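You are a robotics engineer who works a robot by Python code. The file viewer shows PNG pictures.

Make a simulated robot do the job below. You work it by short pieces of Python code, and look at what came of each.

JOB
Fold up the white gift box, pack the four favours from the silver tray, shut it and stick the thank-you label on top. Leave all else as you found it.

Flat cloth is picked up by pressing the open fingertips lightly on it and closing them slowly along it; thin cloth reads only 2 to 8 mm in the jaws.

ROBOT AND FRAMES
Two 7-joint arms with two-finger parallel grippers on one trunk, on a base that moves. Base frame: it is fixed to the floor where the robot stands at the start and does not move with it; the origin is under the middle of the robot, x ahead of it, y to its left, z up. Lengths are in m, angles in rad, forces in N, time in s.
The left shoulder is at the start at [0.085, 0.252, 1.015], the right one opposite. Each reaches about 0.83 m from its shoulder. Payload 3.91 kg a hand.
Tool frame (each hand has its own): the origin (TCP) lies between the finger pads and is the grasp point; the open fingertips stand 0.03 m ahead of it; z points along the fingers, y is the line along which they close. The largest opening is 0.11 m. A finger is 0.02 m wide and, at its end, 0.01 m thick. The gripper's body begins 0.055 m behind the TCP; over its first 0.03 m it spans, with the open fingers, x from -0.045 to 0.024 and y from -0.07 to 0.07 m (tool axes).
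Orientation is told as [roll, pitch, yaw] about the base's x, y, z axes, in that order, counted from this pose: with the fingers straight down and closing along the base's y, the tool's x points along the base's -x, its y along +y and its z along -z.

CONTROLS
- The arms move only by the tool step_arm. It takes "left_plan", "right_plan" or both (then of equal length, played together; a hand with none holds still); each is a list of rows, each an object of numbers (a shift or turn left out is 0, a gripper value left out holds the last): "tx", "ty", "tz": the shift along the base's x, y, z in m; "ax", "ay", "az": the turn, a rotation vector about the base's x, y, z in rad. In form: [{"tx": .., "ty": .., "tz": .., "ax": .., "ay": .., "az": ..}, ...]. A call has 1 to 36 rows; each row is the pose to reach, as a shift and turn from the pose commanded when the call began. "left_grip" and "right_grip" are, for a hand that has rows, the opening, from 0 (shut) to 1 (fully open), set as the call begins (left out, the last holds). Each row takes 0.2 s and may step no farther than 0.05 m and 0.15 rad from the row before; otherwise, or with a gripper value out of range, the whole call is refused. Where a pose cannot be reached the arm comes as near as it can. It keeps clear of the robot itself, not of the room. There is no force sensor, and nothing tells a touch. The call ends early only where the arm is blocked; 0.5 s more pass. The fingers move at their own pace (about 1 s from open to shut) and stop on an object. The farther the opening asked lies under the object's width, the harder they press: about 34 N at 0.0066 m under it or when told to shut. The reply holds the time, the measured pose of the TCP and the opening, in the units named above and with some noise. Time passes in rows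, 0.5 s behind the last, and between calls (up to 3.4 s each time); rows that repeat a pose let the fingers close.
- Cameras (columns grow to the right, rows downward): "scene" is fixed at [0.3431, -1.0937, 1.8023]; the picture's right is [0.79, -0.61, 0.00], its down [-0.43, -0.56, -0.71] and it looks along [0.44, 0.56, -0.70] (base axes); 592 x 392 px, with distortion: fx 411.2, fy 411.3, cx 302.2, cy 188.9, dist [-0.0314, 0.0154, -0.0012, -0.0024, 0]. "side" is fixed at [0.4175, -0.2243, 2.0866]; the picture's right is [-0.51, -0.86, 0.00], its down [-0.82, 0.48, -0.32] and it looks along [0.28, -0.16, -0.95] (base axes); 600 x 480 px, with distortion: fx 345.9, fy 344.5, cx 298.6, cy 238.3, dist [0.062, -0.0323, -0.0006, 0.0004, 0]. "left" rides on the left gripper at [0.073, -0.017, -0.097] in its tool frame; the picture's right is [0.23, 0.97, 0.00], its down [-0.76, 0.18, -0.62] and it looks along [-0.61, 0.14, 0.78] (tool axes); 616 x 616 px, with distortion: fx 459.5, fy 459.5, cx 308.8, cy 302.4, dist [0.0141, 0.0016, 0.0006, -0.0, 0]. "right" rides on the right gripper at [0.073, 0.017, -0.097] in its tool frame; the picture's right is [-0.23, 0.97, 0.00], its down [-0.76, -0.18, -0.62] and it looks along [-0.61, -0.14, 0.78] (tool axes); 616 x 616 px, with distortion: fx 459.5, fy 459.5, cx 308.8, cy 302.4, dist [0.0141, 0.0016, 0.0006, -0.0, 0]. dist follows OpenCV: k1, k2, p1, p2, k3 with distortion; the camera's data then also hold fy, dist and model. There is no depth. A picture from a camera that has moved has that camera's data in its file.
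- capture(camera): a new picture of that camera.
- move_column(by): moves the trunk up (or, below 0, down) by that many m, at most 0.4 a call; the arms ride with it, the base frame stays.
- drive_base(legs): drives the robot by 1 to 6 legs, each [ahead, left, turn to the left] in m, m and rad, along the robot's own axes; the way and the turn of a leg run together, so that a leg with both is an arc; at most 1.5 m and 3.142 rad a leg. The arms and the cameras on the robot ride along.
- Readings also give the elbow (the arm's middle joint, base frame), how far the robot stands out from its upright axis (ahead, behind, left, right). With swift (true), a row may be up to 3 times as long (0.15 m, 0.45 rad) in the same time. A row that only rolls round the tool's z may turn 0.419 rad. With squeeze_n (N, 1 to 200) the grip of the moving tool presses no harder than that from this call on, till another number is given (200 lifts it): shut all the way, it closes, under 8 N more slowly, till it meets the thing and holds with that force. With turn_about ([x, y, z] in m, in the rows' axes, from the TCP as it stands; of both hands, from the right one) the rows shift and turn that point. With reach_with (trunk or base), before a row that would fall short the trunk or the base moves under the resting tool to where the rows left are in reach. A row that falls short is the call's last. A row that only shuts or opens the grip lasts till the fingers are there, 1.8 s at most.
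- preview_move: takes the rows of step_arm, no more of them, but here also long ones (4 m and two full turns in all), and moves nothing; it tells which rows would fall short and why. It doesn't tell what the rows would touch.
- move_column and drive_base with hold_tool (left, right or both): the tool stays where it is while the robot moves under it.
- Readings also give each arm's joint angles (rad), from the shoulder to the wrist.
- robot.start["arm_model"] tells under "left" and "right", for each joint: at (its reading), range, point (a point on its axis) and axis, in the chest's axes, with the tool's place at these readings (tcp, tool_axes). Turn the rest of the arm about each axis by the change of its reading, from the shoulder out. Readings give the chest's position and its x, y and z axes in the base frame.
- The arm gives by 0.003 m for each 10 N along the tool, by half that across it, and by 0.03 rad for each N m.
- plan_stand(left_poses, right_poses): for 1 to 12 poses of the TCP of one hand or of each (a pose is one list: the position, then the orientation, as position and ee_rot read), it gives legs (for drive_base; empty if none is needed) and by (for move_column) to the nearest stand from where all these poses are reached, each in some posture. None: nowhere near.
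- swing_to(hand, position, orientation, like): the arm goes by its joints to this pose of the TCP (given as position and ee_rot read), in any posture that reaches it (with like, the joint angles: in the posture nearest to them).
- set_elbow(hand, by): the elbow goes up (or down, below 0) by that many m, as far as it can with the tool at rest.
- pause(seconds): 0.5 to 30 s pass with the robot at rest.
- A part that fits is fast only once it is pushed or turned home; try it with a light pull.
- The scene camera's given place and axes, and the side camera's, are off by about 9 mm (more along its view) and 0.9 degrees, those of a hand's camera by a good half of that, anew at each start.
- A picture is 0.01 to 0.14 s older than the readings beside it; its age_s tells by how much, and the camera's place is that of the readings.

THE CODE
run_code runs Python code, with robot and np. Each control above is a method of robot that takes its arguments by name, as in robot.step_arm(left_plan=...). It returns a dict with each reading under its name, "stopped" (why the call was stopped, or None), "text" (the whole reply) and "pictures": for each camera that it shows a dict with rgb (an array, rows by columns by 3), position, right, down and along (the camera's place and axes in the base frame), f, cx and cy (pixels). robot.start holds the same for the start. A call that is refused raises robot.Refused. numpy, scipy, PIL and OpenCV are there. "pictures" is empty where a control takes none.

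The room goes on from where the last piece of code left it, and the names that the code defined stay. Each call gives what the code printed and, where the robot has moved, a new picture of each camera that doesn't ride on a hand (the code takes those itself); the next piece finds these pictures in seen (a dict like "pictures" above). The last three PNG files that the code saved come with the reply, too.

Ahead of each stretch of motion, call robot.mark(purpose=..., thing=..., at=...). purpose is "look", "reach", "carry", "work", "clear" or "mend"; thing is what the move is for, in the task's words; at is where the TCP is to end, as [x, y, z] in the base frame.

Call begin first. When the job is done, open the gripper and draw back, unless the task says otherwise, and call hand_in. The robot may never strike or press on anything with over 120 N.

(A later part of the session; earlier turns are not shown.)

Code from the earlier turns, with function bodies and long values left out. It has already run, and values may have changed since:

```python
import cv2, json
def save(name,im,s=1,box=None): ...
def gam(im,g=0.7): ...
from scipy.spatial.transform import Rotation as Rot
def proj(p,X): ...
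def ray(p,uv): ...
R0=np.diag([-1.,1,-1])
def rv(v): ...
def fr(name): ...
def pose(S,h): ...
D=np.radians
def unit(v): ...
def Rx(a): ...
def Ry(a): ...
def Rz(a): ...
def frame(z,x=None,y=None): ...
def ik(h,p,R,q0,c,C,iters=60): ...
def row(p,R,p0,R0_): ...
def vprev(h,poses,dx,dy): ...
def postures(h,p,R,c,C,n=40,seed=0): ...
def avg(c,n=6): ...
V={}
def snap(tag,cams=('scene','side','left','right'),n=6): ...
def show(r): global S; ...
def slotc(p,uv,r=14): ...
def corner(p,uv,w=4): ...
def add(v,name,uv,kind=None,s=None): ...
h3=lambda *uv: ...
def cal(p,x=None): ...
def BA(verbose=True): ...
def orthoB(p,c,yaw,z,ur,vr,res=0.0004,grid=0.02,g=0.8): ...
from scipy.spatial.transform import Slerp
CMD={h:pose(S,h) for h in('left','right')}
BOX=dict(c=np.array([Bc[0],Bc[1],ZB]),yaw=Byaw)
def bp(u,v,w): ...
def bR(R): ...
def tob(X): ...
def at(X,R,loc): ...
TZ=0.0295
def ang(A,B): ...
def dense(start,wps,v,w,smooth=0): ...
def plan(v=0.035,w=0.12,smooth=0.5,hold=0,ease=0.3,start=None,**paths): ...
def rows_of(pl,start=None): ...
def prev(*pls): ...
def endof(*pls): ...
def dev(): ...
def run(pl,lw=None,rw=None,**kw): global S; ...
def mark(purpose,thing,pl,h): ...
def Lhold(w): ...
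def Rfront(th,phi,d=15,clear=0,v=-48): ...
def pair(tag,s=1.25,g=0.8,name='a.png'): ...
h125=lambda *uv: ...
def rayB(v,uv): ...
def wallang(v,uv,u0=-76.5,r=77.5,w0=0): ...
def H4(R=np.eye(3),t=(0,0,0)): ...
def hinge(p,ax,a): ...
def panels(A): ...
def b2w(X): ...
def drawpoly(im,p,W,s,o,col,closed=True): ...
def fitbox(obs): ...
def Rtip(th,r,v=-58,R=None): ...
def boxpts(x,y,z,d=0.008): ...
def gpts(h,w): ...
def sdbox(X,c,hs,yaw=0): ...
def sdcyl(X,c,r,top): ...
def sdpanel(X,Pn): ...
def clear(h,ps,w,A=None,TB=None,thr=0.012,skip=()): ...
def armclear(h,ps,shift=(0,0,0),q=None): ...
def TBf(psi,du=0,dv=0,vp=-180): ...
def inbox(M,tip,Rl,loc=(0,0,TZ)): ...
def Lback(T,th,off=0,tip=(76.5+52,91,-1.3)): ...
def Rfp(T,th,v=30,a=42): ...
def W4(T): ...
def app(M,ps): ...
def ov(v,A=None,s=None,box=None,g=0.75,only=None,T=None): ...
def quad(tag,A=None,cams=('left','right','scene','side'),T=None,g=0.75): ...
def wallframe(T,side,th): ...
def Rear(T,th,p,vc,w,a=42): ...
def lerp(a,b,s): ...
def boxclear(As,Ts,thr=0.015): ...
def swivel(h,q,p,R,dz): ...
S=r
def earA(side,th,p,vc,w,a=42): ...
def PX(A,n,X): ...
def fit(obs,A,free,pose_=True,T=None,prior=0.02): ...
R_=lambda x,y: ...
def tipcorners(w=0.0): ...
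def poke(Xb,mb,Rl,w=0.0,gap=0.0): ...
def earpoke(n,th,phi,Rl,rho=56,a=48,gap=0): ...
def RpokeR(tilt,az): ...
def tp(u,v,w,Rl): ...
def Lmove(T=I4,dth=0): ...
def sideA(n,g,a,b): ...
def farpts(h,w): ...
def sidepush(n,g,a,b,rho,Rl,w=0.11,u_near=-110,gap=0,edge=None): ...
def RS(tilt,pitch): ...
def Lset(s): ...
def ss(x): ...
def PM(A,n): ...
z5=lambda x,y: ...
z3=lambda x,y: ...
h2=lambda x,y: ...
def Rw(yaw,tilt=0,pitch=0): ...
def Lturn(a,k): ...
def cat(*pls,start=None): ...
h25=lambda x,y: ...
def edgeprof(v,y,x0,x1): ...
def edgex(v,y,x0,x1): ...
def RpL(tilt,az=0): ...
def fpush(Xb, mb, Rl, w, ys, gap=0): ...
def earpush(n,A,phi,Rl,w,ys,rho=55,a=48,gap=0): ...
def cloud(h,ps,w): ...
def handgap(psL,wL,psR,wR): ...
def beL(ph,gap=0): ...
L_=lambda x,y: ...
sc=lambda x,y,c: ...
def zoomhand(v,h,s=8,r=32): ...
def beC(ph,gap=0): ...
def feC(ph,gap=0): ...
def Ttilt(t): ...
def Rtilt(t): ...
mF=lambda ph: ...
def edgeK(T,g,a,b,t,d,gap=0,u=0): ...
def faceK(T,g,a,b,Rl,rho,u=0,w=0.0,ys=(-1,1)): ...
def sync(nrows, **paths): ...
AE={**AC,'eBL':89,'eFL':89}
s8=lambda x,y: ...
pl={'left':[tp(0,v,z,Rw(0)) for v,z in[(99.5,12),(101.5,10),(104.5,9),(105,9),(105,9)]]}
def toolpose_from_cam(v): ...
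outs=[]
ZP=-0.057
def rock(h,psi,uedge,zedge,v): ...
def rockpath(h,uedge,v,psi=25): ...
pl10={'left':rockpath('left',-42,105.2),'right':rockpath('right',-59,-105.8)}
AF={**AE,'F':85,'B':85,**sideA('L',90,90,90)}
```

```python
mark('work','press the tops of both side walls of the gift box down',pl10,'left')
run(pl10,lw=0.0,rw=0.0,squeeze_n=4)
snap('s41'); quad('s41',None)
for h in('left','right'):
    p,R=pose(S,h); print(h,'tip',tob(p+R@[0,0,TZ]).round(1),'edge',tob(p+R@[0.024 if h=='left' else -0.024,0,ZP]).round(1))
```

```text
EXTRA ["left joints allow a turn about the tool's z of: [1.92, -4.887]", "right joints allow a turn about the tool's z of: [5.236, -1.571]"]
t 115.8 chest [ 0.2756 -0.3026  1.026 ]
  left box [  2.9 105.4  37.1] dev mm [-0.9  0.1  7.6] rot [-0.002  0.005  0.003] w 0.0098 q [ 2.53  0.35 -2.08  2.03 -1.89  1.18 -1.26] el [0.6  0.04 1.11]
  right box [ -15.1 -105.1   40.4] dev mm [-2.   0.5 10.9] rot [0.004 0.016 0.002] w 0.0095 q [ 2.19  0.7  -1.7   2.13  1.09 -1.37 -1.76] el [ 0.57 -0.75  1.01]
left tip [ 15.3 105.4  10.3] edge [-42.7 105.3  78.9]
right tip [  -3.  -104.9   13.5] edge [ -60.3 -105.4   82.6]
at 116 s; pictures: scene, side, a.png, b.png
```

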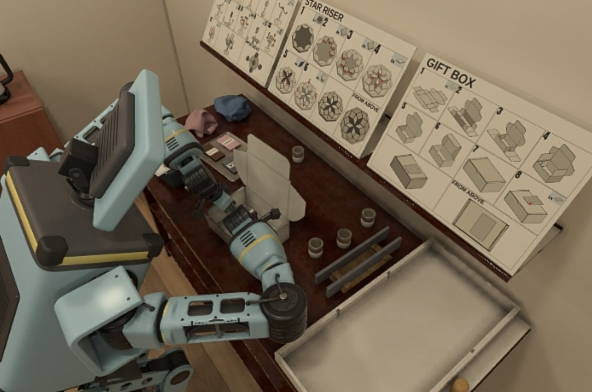

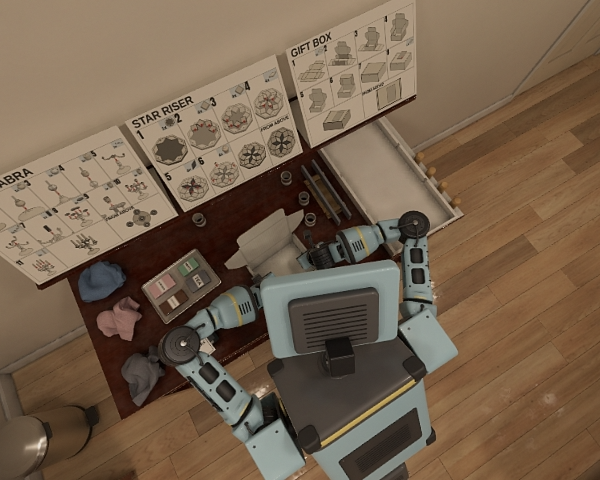

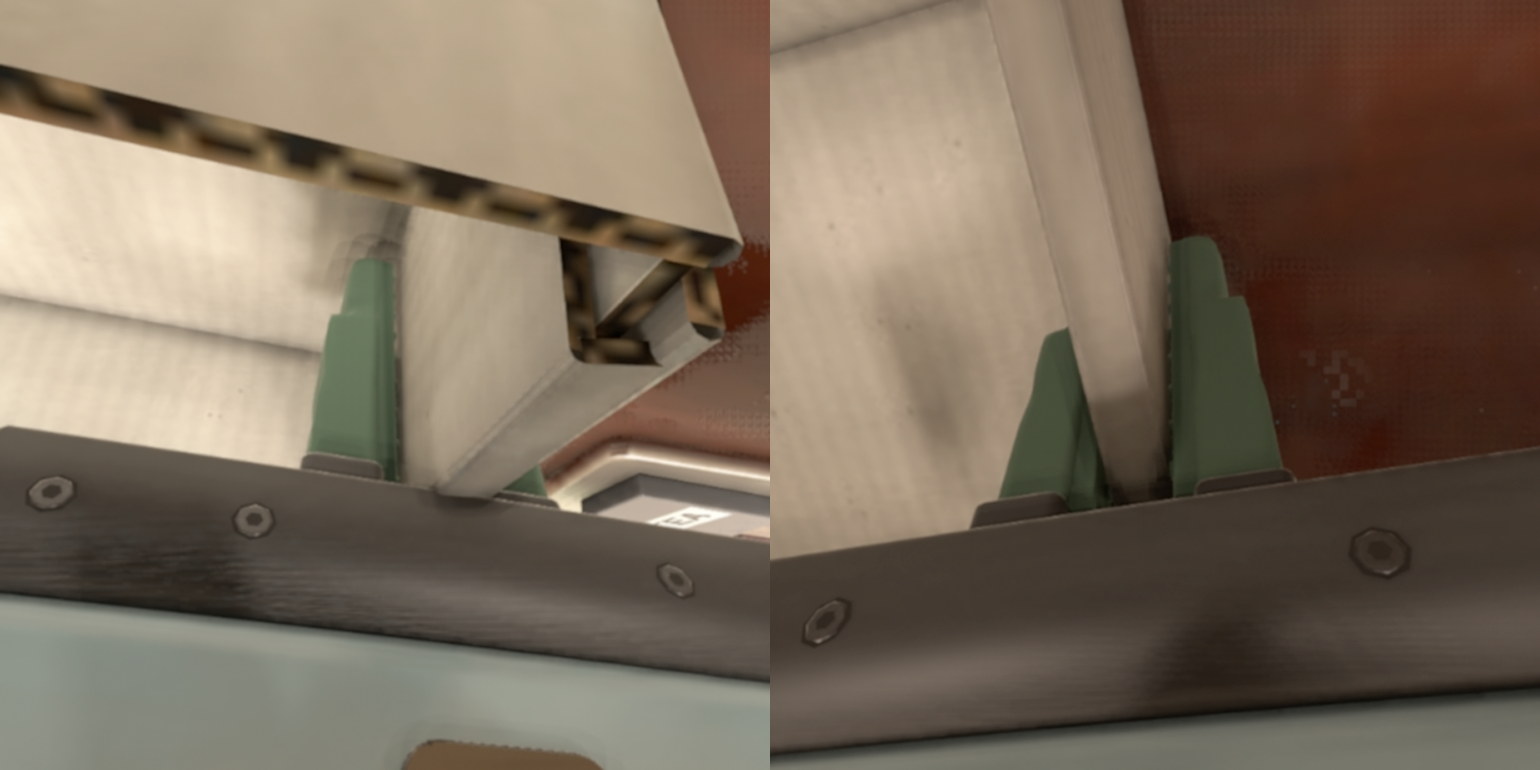

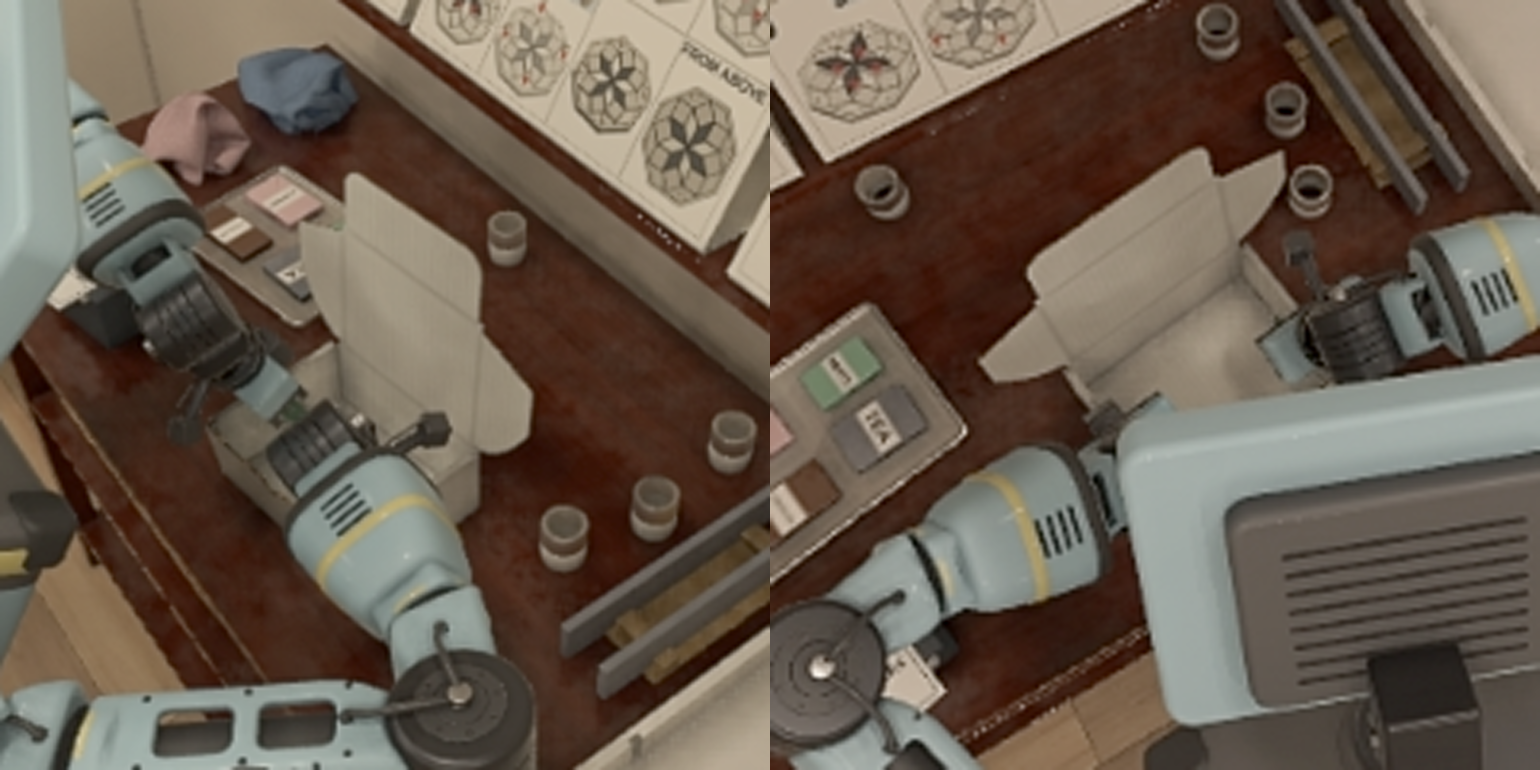

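```python
snap('s41b',('left','right'),12)
box=(420,160,616,320); v='s41b_left'
p=cal(V[v]); print('cam',tob(p['position']).round(1))
# rectify onto the plane u=-74
vs=np.linspace(97,114,17*50); ws=np.linspace(84,68,16*50); VV,WW=np.meshgrid(vs,ws)
def rect(p,u0):
    X=b2w(np.c_[np.full(VV.size,u0),VV.ravel(),WW.ravel()]); uv=proj(p,X).astype(np.float32)
    im=cv2.remap(gam(p,0.7),uv[:,0].reshape(VV.shape),uv[:,1].reshape(VV.shape),cv2.INTER_CUBIC)
    for k in range(0,17): cv2.line(im,(k*50,0),(k*50,12),(255,0,0),1); cv2.line(im,(0,k*50),(12,k*50),(255,0,0),1)
    return im
save('a.png',np.concatenate([rect(p,-74),rect(p,-78)],1))
save('b.png',np.concatenate([ov('s41b_right',None,1.3,g=1.0),ov('s41b_right',{**AF,'sR':90,'iR':90},1.3,g=1.0,only=('oR','sR','base','B'))],1))
for y in [20,120,220]: print(y,[(float(a),b) for a,b in edgex('s41b_right',y,150,345) if abs(b)>1.5])
```

```text
cam [-110.4   82.   100.8]
20 [(172.1, 1.6), (176.0, -5.2), (179.0, 2.6), (231.1, -2.1), (236.3, -5.2), (243.9, 1.7), (273.6, -1.7), (278.5, -1.9), (284.8, -17.6), (300.1, 1.6), (305.2, 2.3), (309.2, -1.7), (312.3, 1.8), (315.9, -1.6)]
120 [(201.8, -12.2), (205.1, 2.9), (254.1, -1.7), (259.2, -6.7), (265.5, 1.9), (291.3, -1.7), (294.7, -1.9), (305.4, -17.1)]
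220 [(208.7, -1.8), (227.9, -8.3), (231.0, 3.9), (233.7, -2.2), (277.2, -1.6), (282.2, -8.6), (287.7, 2.3), (298.9, -2.5), (303.2, -5.2), (314.0, -3.9), (319.9, -7.5), (327.8, 1.9)]
at 116 s; pictures: a.png, b.png
```

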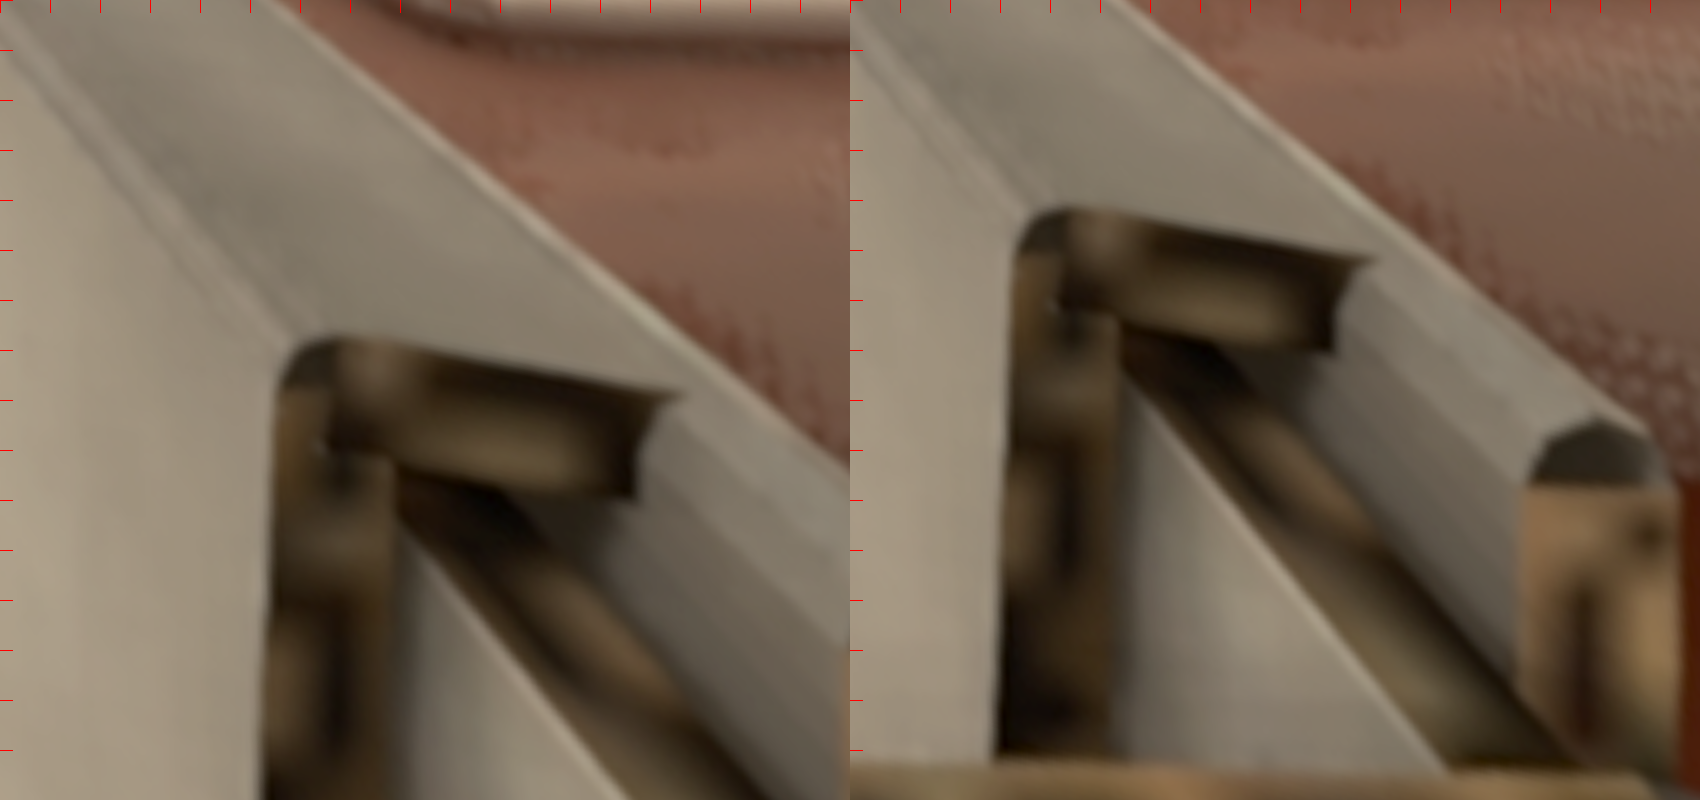

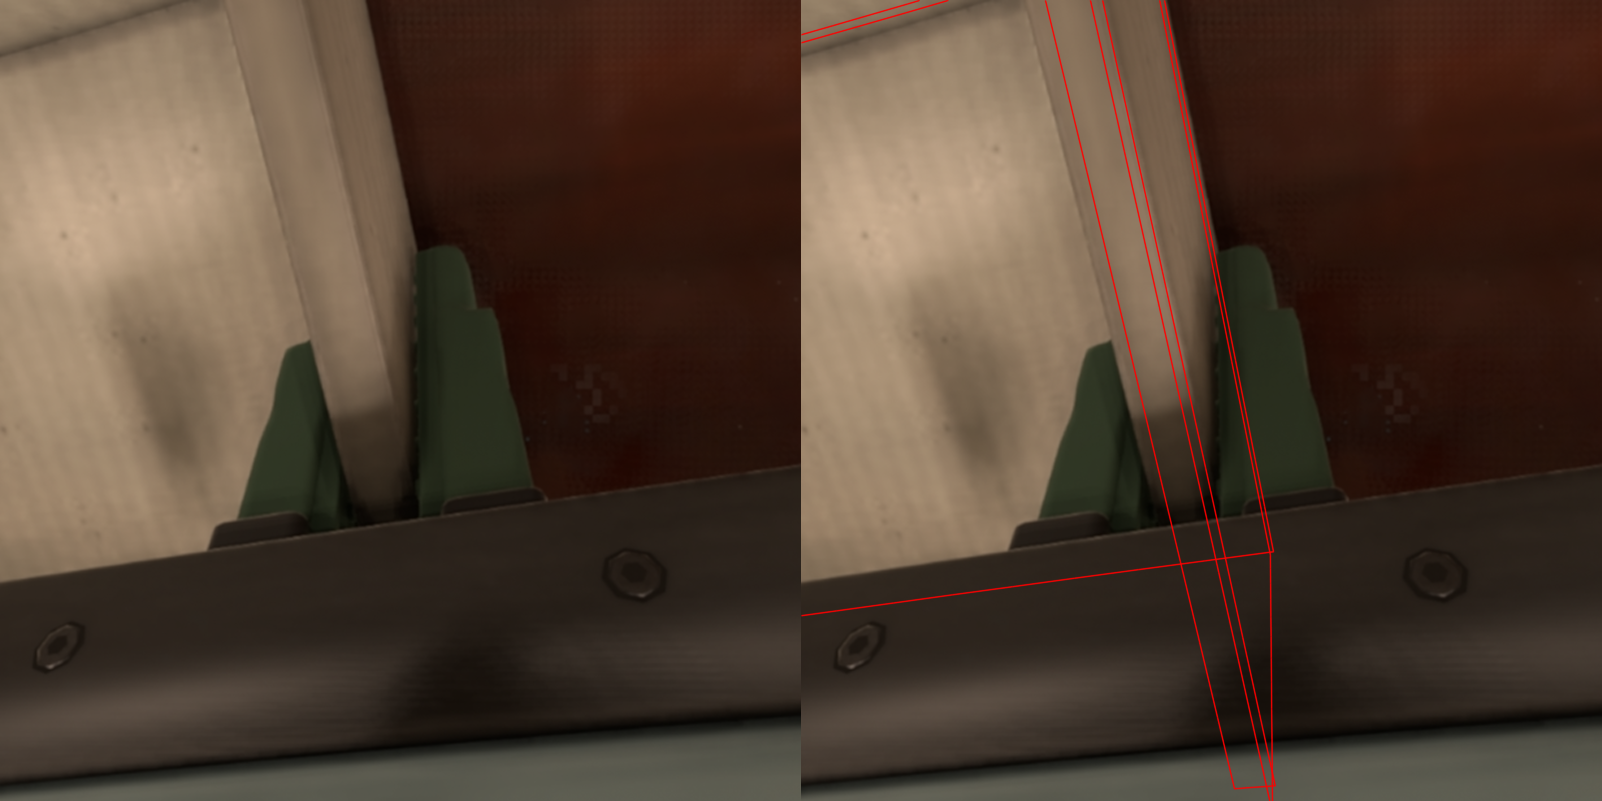

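```python
pl={'left':[rock('left',25,-42,z,105.2) for z in(73,79,86,90)],'right':[rock('right',25,-59,z,-105.8) for z in(73,81,89,93)]}
mark('clear','side walls of the gift box',pl,'left')
run(pl,lw=0.056,rw=0.056,squeeze_n=200)
snap('s42'); quad('s42',None)
save('c.png',rect(cal(V['s42_left']),-74))
```

```text
EXTRA ["left joints allow a turn about the tool's z of: [1.745, -4.712]", "right joints allow a turn about the tool's z of: [5.236, -1.396]"]
t 117.3 chest [ 0.2763 -0.3031  1.0244]
  left box [  3.8 104.5  48.4] dev mm [ 0.1 -0.7 -0.1] rot [-0.001  0.004  0.002] w 0.0564 q [ 2.56  0.35 -2.08  2.04 -1.86  1.18 -1.28] el [0.59 0.04 1.12]
  right box [ -12.8 -105.9   52.4] dev mm [ 0.4 -0.1  0.9] rot [0.002 0.003 0.004] w 0.0564 q [ 2.21  0.7  -1.68  2.14  1.11 -1.38 -1.75] el [ 0.57 -0.75  1.02]
at 117 s; pictures: scene, side, a.png, b.png, c.png
```

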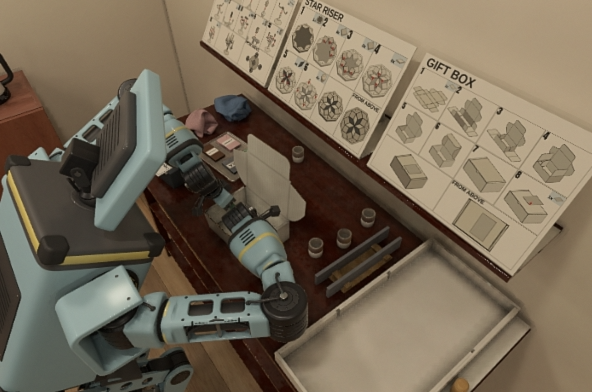

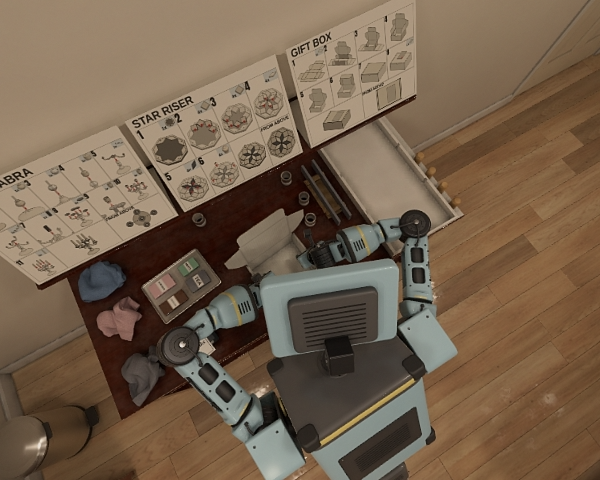

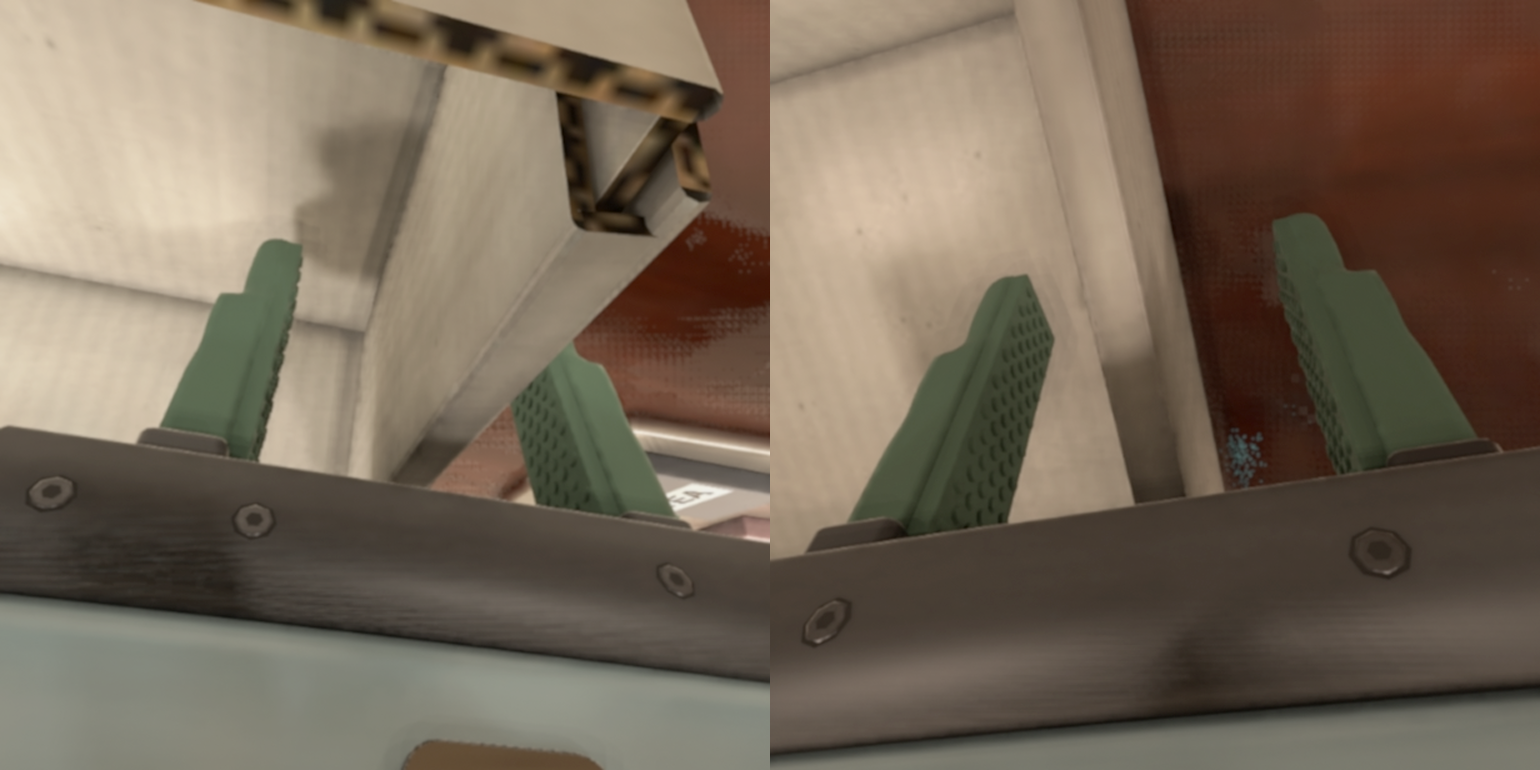

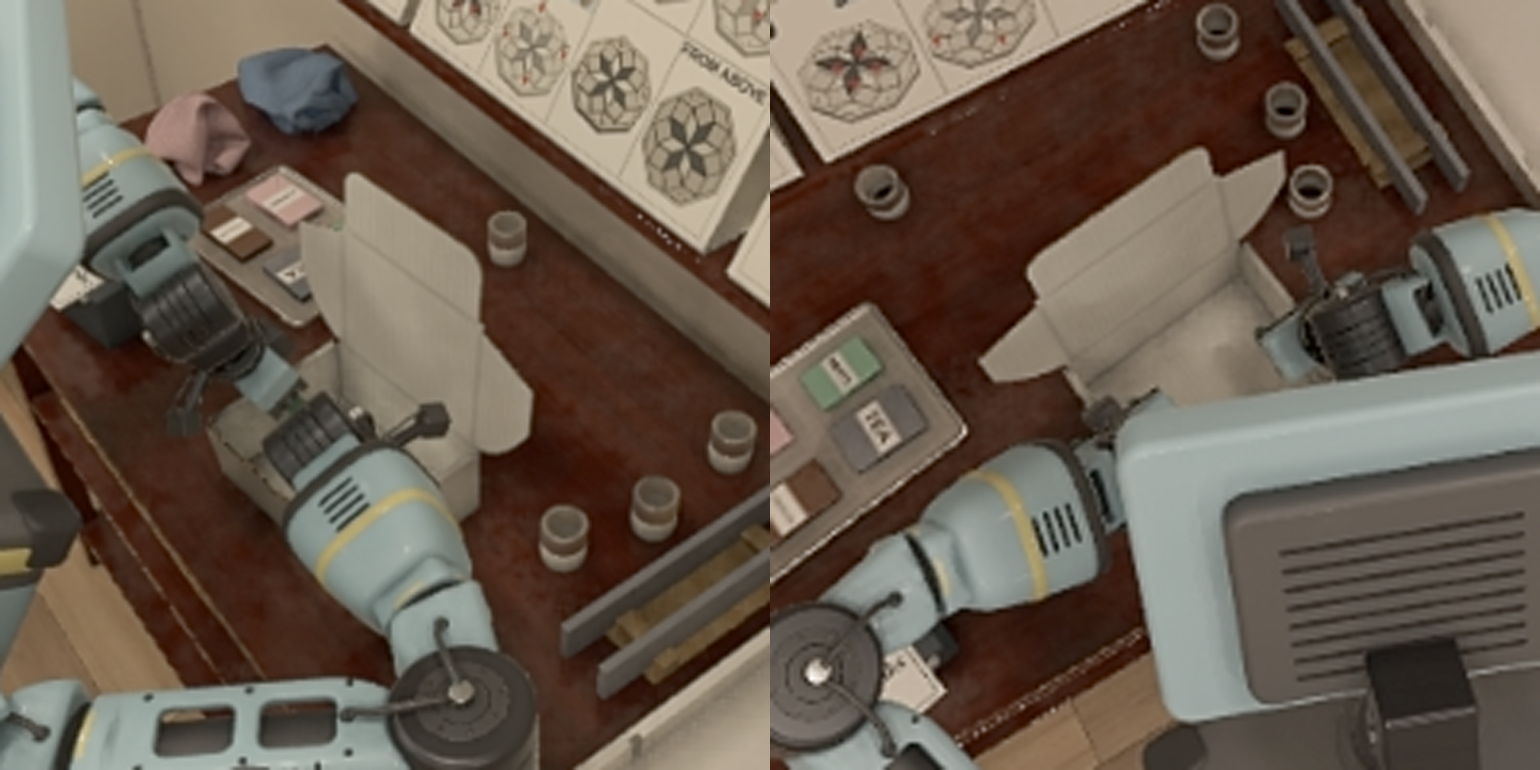

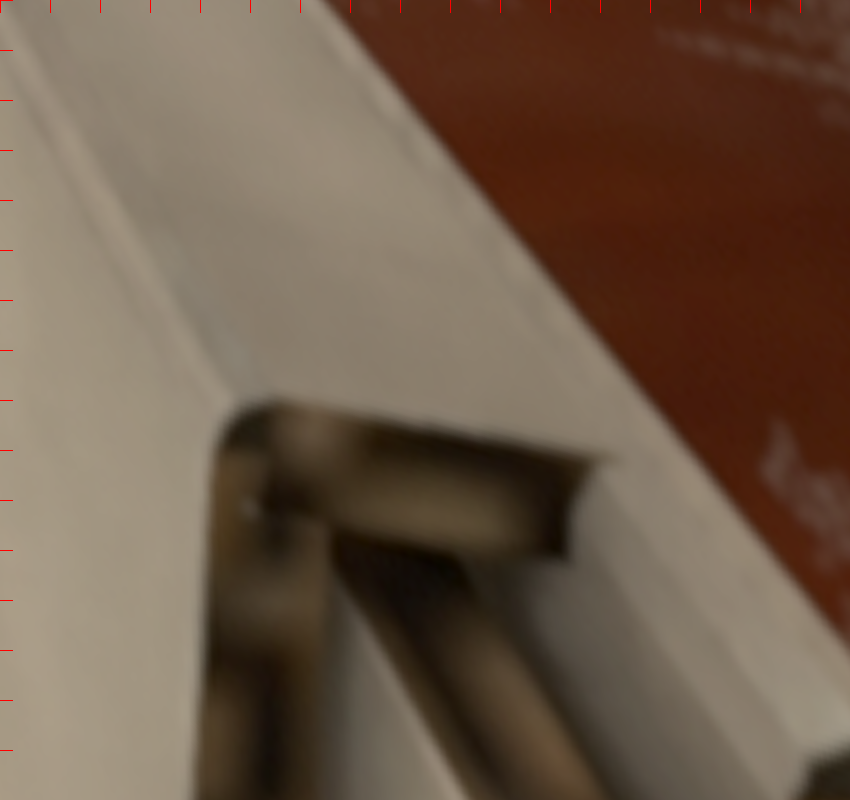

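```python
snap('s42b',('scene','side'),16)
def orthoW(v,x0,x1,y0,y1,z,res=0.0004,g=0.7):
    p=cal(V[v]); xs=np.arange(x1,x0,-res); ys=np.arange(y1,y0,-res); Y,X=np.meshgrid(ys,xs)
    uv=proj(p,np.c_[X.ravel(),Y.ravel(),np.full(X.size,z)]).astype(np.float32)
    im=cv2.remap(gam(p,g),uv[:,0].reshape(X.shape),uv[:,1].reshape(X.shape),cv2.INTER_CUBIC)
    for x in np.arange(np.ceil(x0*50)/50,x1,0.02): r=int((x1-x)/res); cv2.line(im,(0,r),(10,r),(255,0,0),1); cv2.putText(im,'%.2f'%x,(12,r+4),0,0.4,(255,255,0),1)
    for y in np.arange(np.ceil(y0*50)/50,y1,0.02): c=int((y1-y)/res); cv2.line(im,(c,0),(c,10),(255,0,0),1); cv2.putText(im,'%.2f'%y,(c-14,22),0,0.35,(255,255,0),1)
    return im
W=(0.76,0.98,-0.11,0.17)
save('a.png',np.concatenate([orthoW('s42b_side',*W,0.778),orthoW('s2_left',*W,0.778)],1))
save('b.png',np.concatenate([orthoW('s42b_scene',*W,0.778),orthoW('s36_scene',*W,0.778)],1))
save('c.png',gam(V['s2_left'],0.75),1.5)
```

```text
at 117 s; pictures: a.png, b.png, c.png
```

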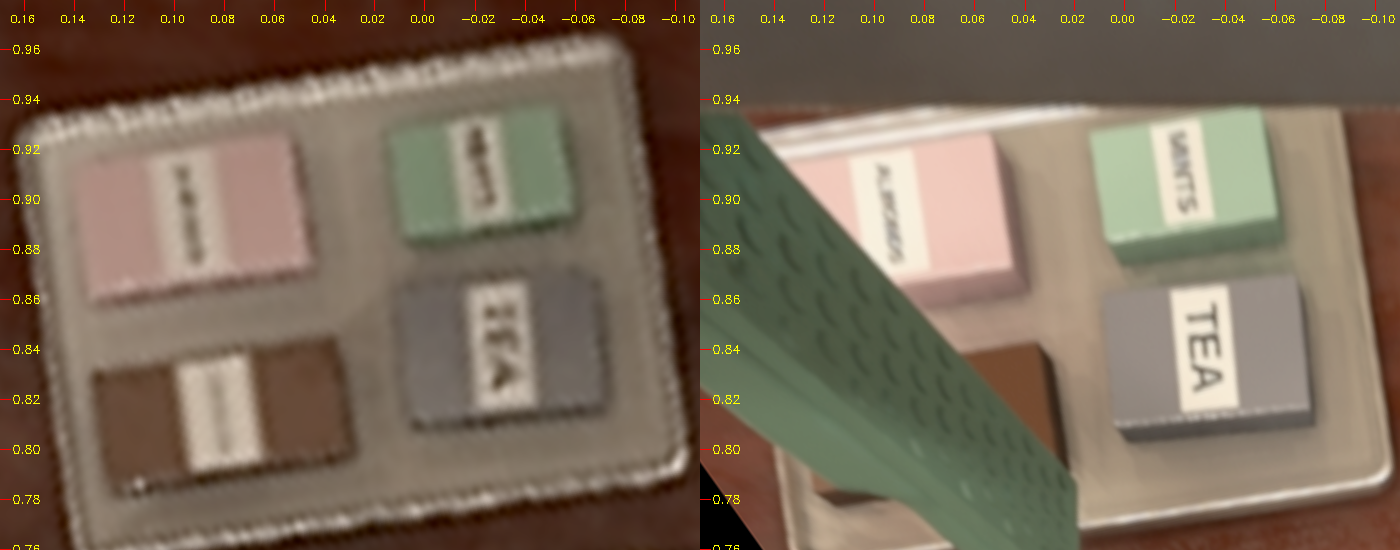

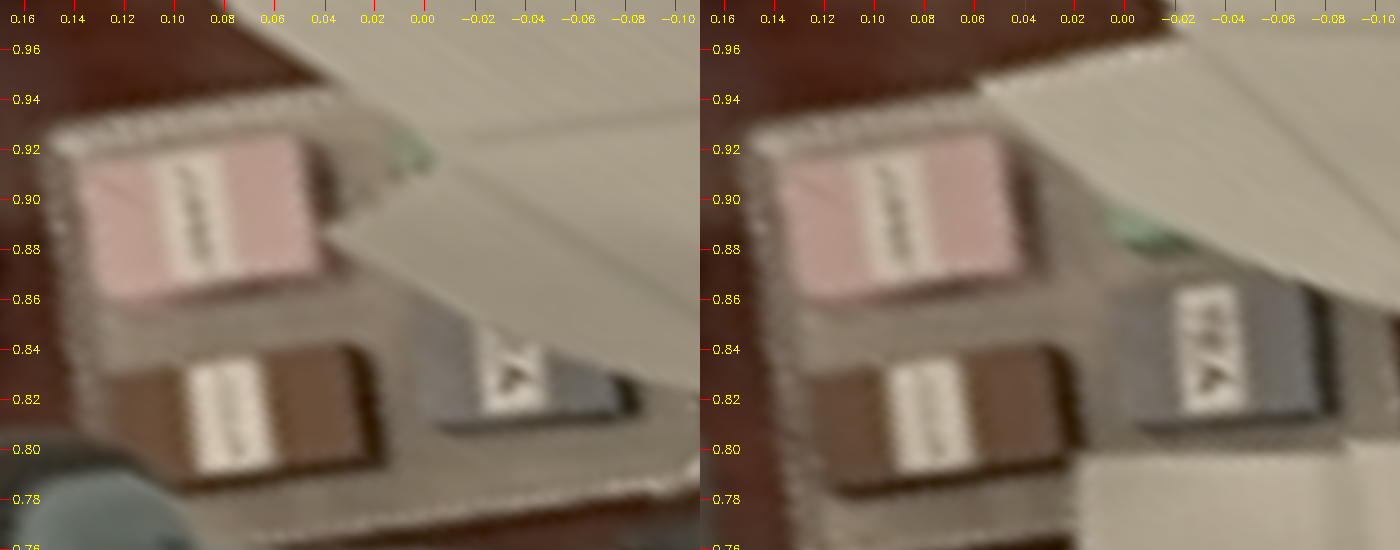

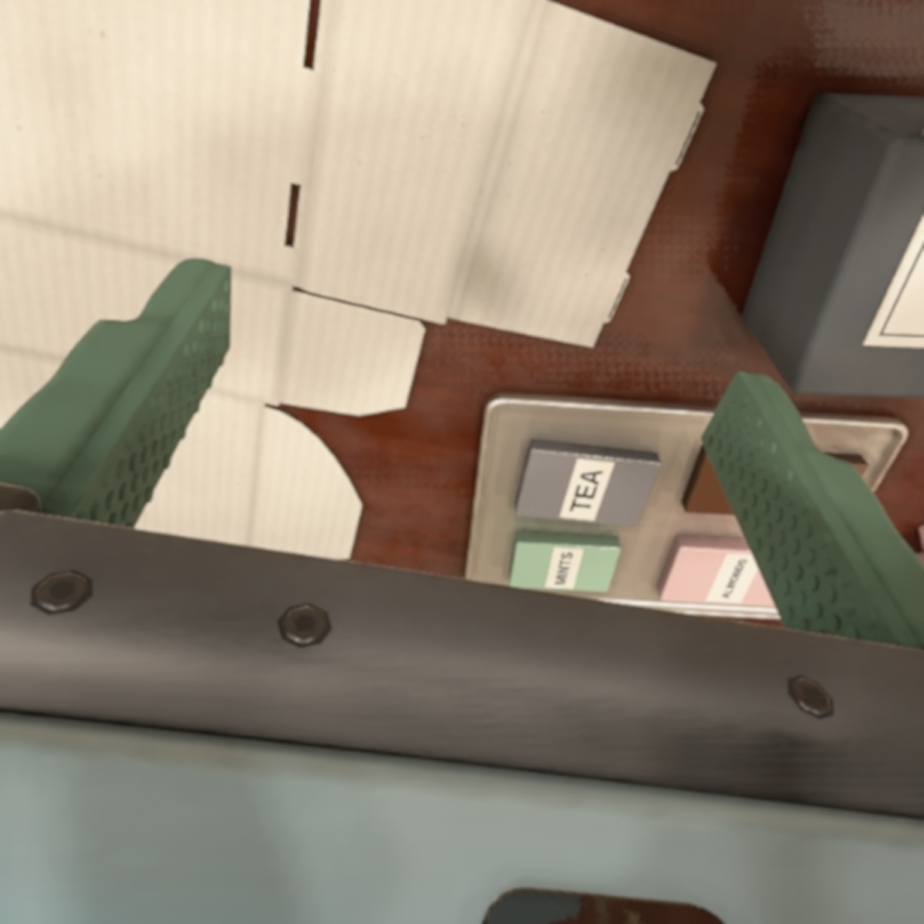

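```python
AF={**AE,'F':85,'B':85,**sideA('L',90,82,98),**sideA('R',90,82,98),'eFL':90,'eBL':90}
FAV={'tea':[0.840,-0.033,4.8,79,53],'mints':[0.910,-0.024,8,68,44],'almonds':[0.894,0.092,7.5,87,55],'chocolate':[0.814,0.080,7.5,97,46]}
def wt(x,y,z,yaw,Rl=None): return at((x,y,z),Rz(yaw)@R0 if Rl is None else Rl,(0,0,TZ))
def dflap(n,A,phi,r=54,a=98,tilt=0,twist=0):
    s=1 if n=='L' else -1; M=PM({**A,'d'+n:phi},'d'+n); X=(M@[154.5+a,s*(97.5+r),-1.15,1])[:3]
    Rf=frame((-1,0,0),x=(0,-1,0)); Rl=M[:3,:3]@rv(np.array([0,0,1.])*D(s*tilt))@rv(np.array([1.,0,0])*D(s*twist))@Rf
    return at(bp(*X),bR(Rl),(0,0,TZ))
parkR=dflap('R',AF,0,r=112,a=104)
print(tob(parkR[0]),(Rz(-BOX['yaw'])@parkR[1]).round(2))
x,y,yw=FAV['tea'][:3]
wayL=[tp(-8,105,80,Rw(0,0,20)),tp(-10,120,112,Rw(12,0,12)),wt(0.725,-0.11,0.885,55),wt(0.81,-0.045,0.865,88),(*wt(x,y,0.825,90+yw),0.02)]
wayR=[tp(-22,-106,82,Rw(180,0,22)),tp(-20,-135,120,Rw(168,0,15)),tp(25,-212,160,Rw(122,0,3)),parkR]
pl=plan(left=wayL,right=wayR,v=0.034,w=0.125,smooth=0.6)
clear('left',pl['left'],0.064,AF,thr=0.025); clear('right',pl['right'],0.056,AF,thr=0.025)
armclear('left',pl['left']); armclear('right',pl['right']); prev(pl)
```

```text
[  96.7892 -209.5     209.3698] [[-0.   -0.99 -0.1 ]
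 [-1.    0.   -0.  ]
 [ 0.    0.1  -0.99]]
left close: body-dL 12@10, f--dL 23@10
right close: f--dR 20@13, f--sR 21@2, f--iR 21@3, f--eFR 23@2, f--oR 25@3, body-oR 25@0
left arm: {} maxerr 0.0000
    0 [ 2.6   0.36 -2.04  2.05 -1.78  1.19 -1.32] el [0.59 0.04 1.13] wr [ 0.63 -0.24  1.01]
    3 [ 2.68  0.42 -1.95  2.02 -1.52  1.26 -1.39] el [0.57 0.06 1.15] wr [ 0.64 -0.23  1.07]
    7 [ 2.7   0.57 -1.95  1.9  -1.29  1.36 -1.27] el [0.55 0.11 1.15] wr [ 0.69 -0.17  1.1 ]
    10 [ 2.69  0.67 -2.    1.75 -1.2   1.41 -1.14] el [0.54 0.13 1.14] wr [ 0.74 -0.1   1.1 ]
    14 [ 2.63  0.63 -2.07  1.45 -1.19  1.41 -0.94] el [0.55 0.13 1.12] wr [ 0.81 -0.05  1.08]
    18 [ 2.53  0.58 -2.09  1.28 -1.19  1.36 -0.9 ] el [0.57 0.11 1.1 ] wr [ 0.84 -0.03  1.04]
right arm: {} maxerr 0.0000
    0 [ 2.24  0.71 -1.66  2.15  1.17 -1.42 -1.76] el [ 0.57 -0.75  1.03] wr [ 0.63 -0.45  1.01]
    3 [ 2.33  0.74 -1.57  2.14  1.39 -1.51 -1.76] el [ 0.56 -0.76  1.05] wr [ 0.64 -0.46  1.06]
    7 [ 2.39  0.77 -1.52  1.94  1.6  -1.62 -1.6 ] el [ 0.55 -0.76  1.07] wr [ 0.69 -0.49  1.11]
    10 [ 2.41  0.76 -1.52  1.74  1.69 -1.7  -1.41] el [ 0.55 -0.76  1.07] wr [ 0.73 -0.53  1.13]
    14 [ 2.44  0.63 -1.55  1.4   1.75 -1.79 -1.18] el [ 0.57 -0.73  1.09] wr [ 0.8  -0.53  1.15]
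    18 [ 2.44  0.46 -1.58  1.06  1.78 -1.87 -1.05] el [ 0.59 -0.68  1.09] wr [ 0.86 -0.53  1.16]
rows [19] -> every row is in reach
at 117 s; pictures: scene, side
```

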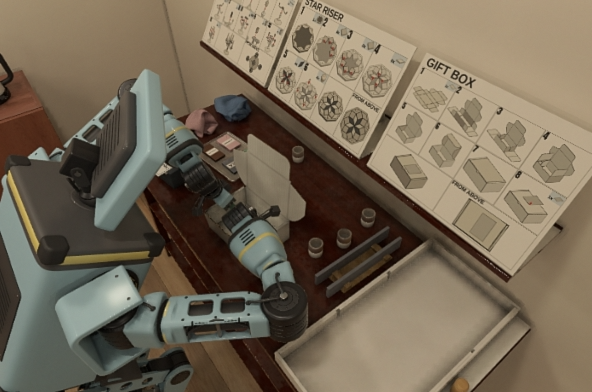

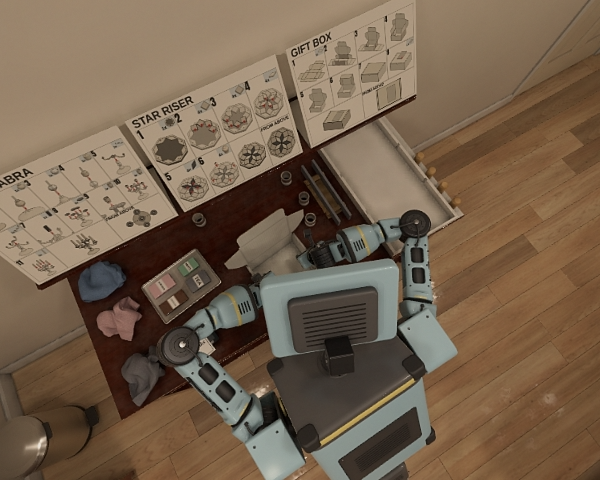

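```python
wayL=[(*tp(-8,105,80,Rw(0,0,20)),0.024),tp(-14,122,112,Rw(12,0,12)),wt(0.705,-0.105,0.885,52),wt(0.80,-0.04,0.865,88),(*wt(x,y,0.825,90+yw),0.02)]
wayR=[(*tp(-22,-106,82,Rw(180,0,22)),0.022),tp(-20,-135,120,Rw(168,0,15)),tp(25,-212,160,Rw(122,0,3)),parkR]
pl=plan(left=wayL,right=wayR,v=0.034,w=0.125,smooth=0.6)
clear('left',pl['left'],0.064,AF,thr=0.025)
mark('reach','tea favour on the silver tray',pl,'left')
run(pl,lw=0.064)
snap('s43'); quad('s43',AF)
save('c.png',np.concatenate([orthoW('s43_left',*W,0.778),orthoW('s43_side',*W,0.778)],1))
```

```text
left close: body-dL 21@11
EXTRA ["left joints allow a turn about the tool's z of: [2.094, -4.014]", "right joints allow a turn about the tool's z of: [4.189, -1.92]"]
t 121.8 chest [ 0.277  -0.3033  1.026 ]
  left box [152.1 282.7  92. ] dev mm [-0.4 -2.2  0.2] rot [-0.005 -0.001 -0.002] w 0.0642 q [ 2.47  0.61 -1.99  1.29 -1.26  1.4  -0.88] el [0.57 0.12 1.09]
  right box [  95.6 -211.1  207.9] dev mm [-1.1 -1.7 -1.5] rot [0.004 0.003 0.   ] w 0.0564 q [ 2.44  0.47 -1.59  1.07  1.78 -1.86 -1.05] el [ 0.59 -0.68  1.1 ]
at 122 s; pictures: scene, side, a.png, b.png, c.png
```

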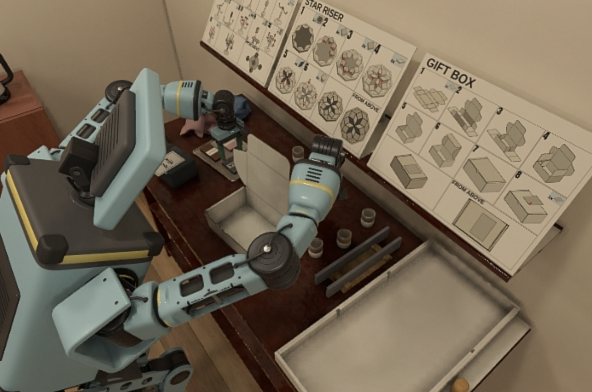

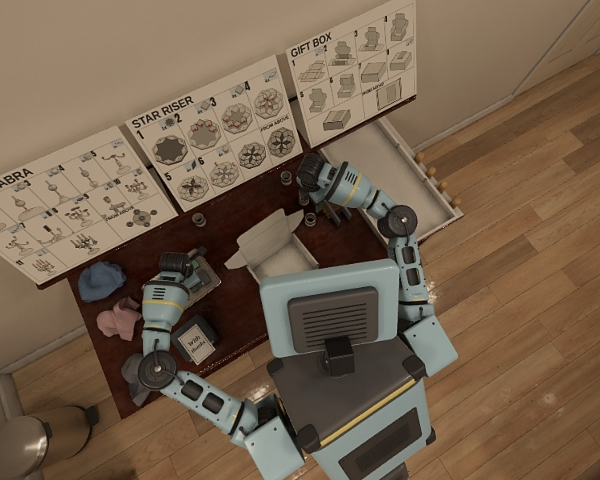

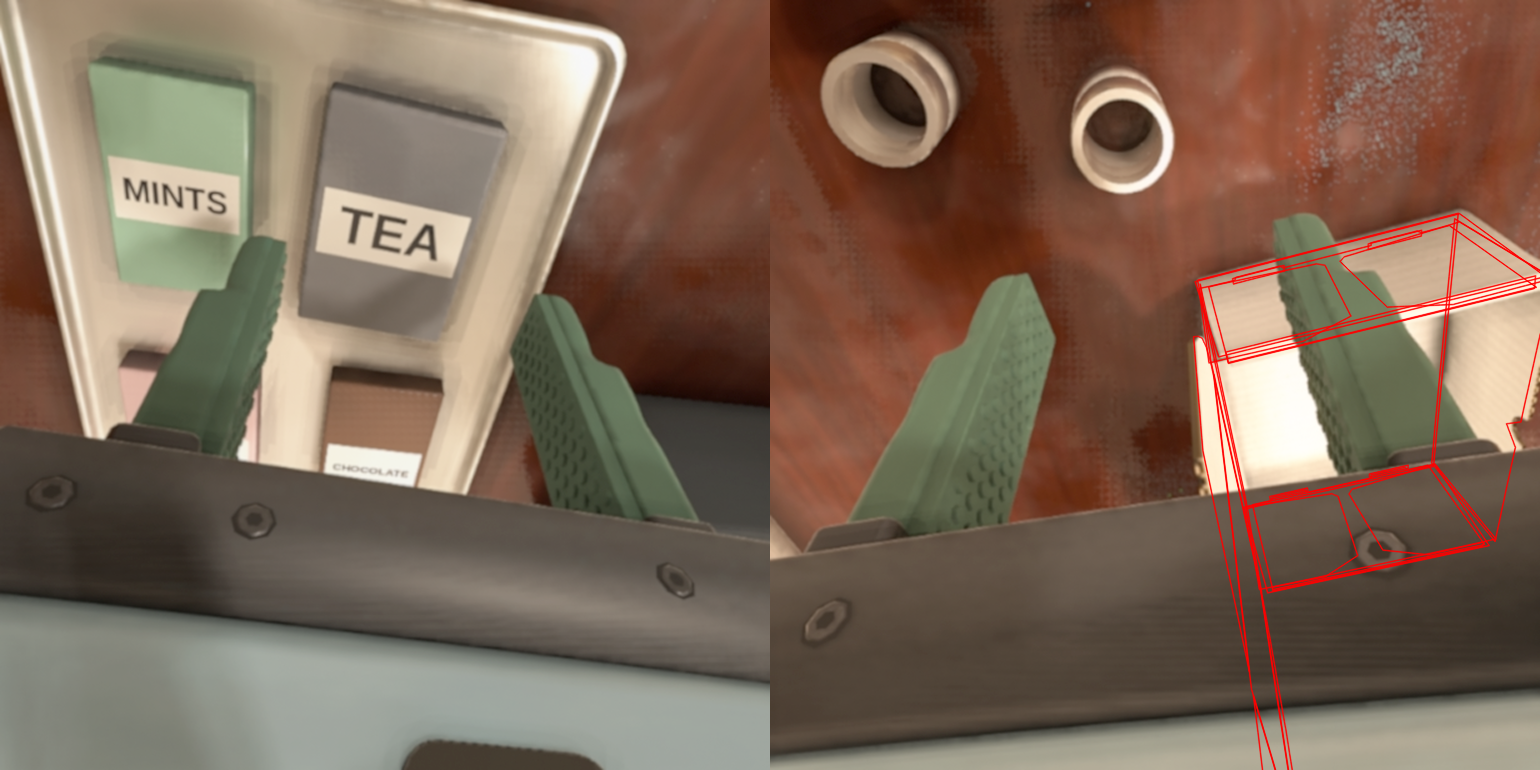

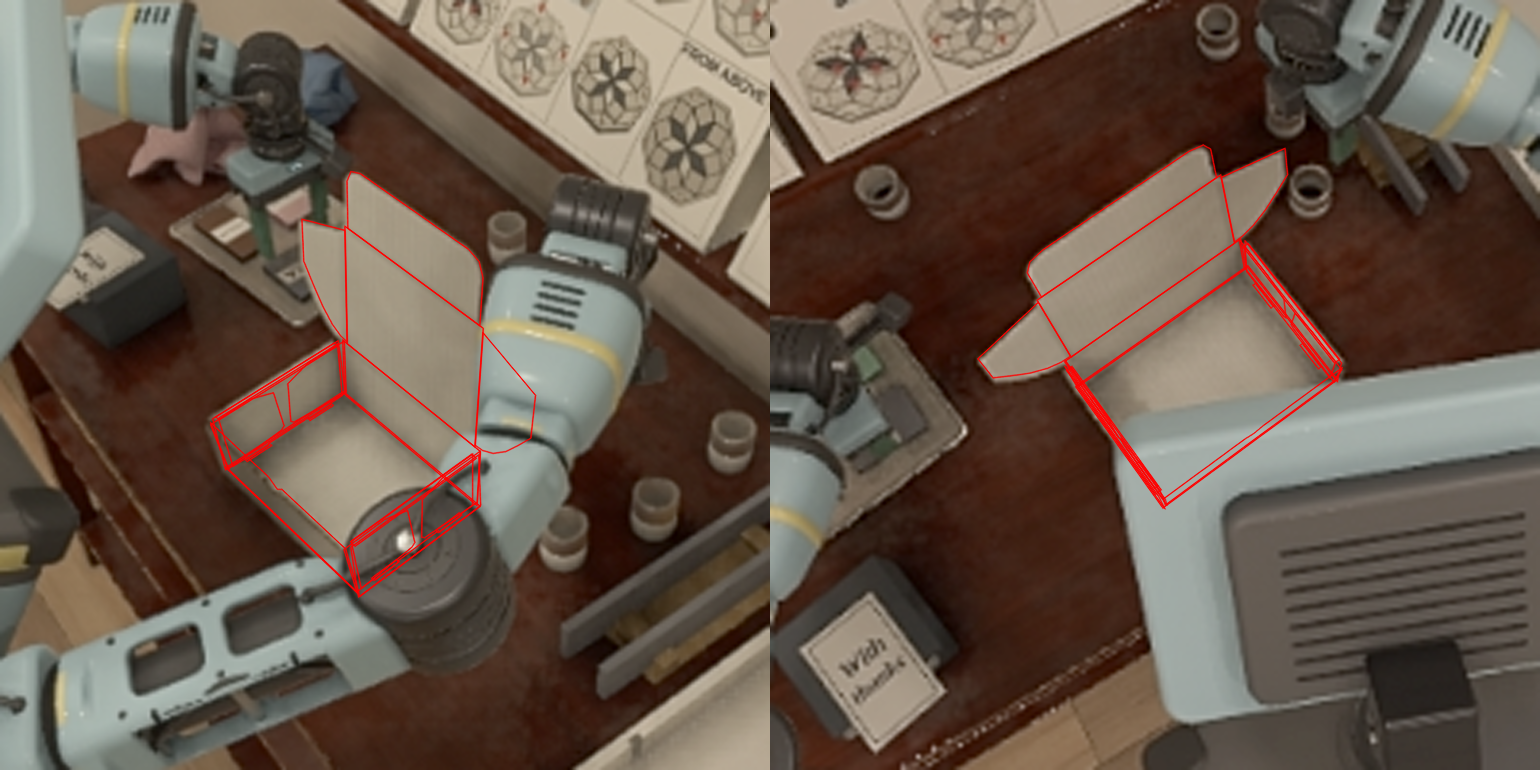

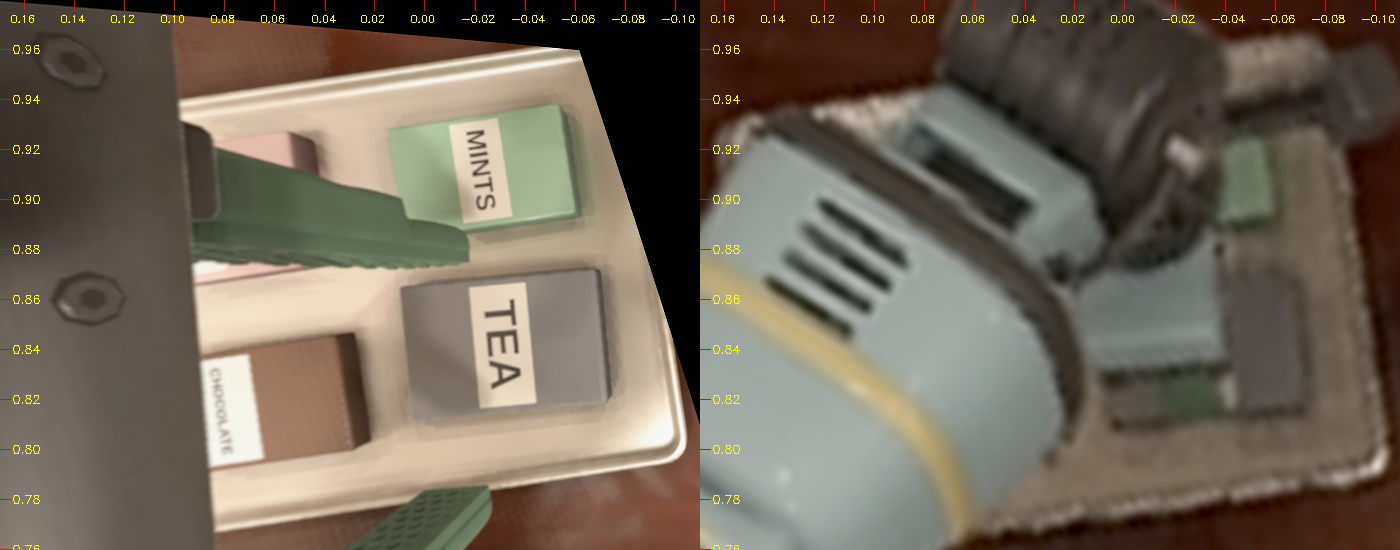

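```python
save('a.png',gam(V['s43_left'],0.9),2.5,(40,0,520,400))
save('b.png',gam(V['s2_left'],0.9),5,(300,260,616,420))
save('c.png',np.concatenate([cv2.resize(gam(V['s42_left'],0.8)[320:440,496:616],None,fx=5,fy=5,interpolation=cv2.INTER_CUBIC),cv2.resize(gam(V['s38_left'],0.8)[330:450,456:616],None,fx=5,fy=5,interpolation=cv2.INTER_CUBIC)],1))
for v in('s2_left','s43_left','s38_left','s42_left'): print(v,cal(V[v])['position'].round(3))
```

```text
s2_left [ 0.582 -0.169  1.095]
s43_left [ 0.869 -0.108  0.959]
s38_left [ 0.634 -0.267  1.014]
s42_left [ 0.602 -0.263  0.874]
at 122 s; pictures: a.png, b.png, c.png
```

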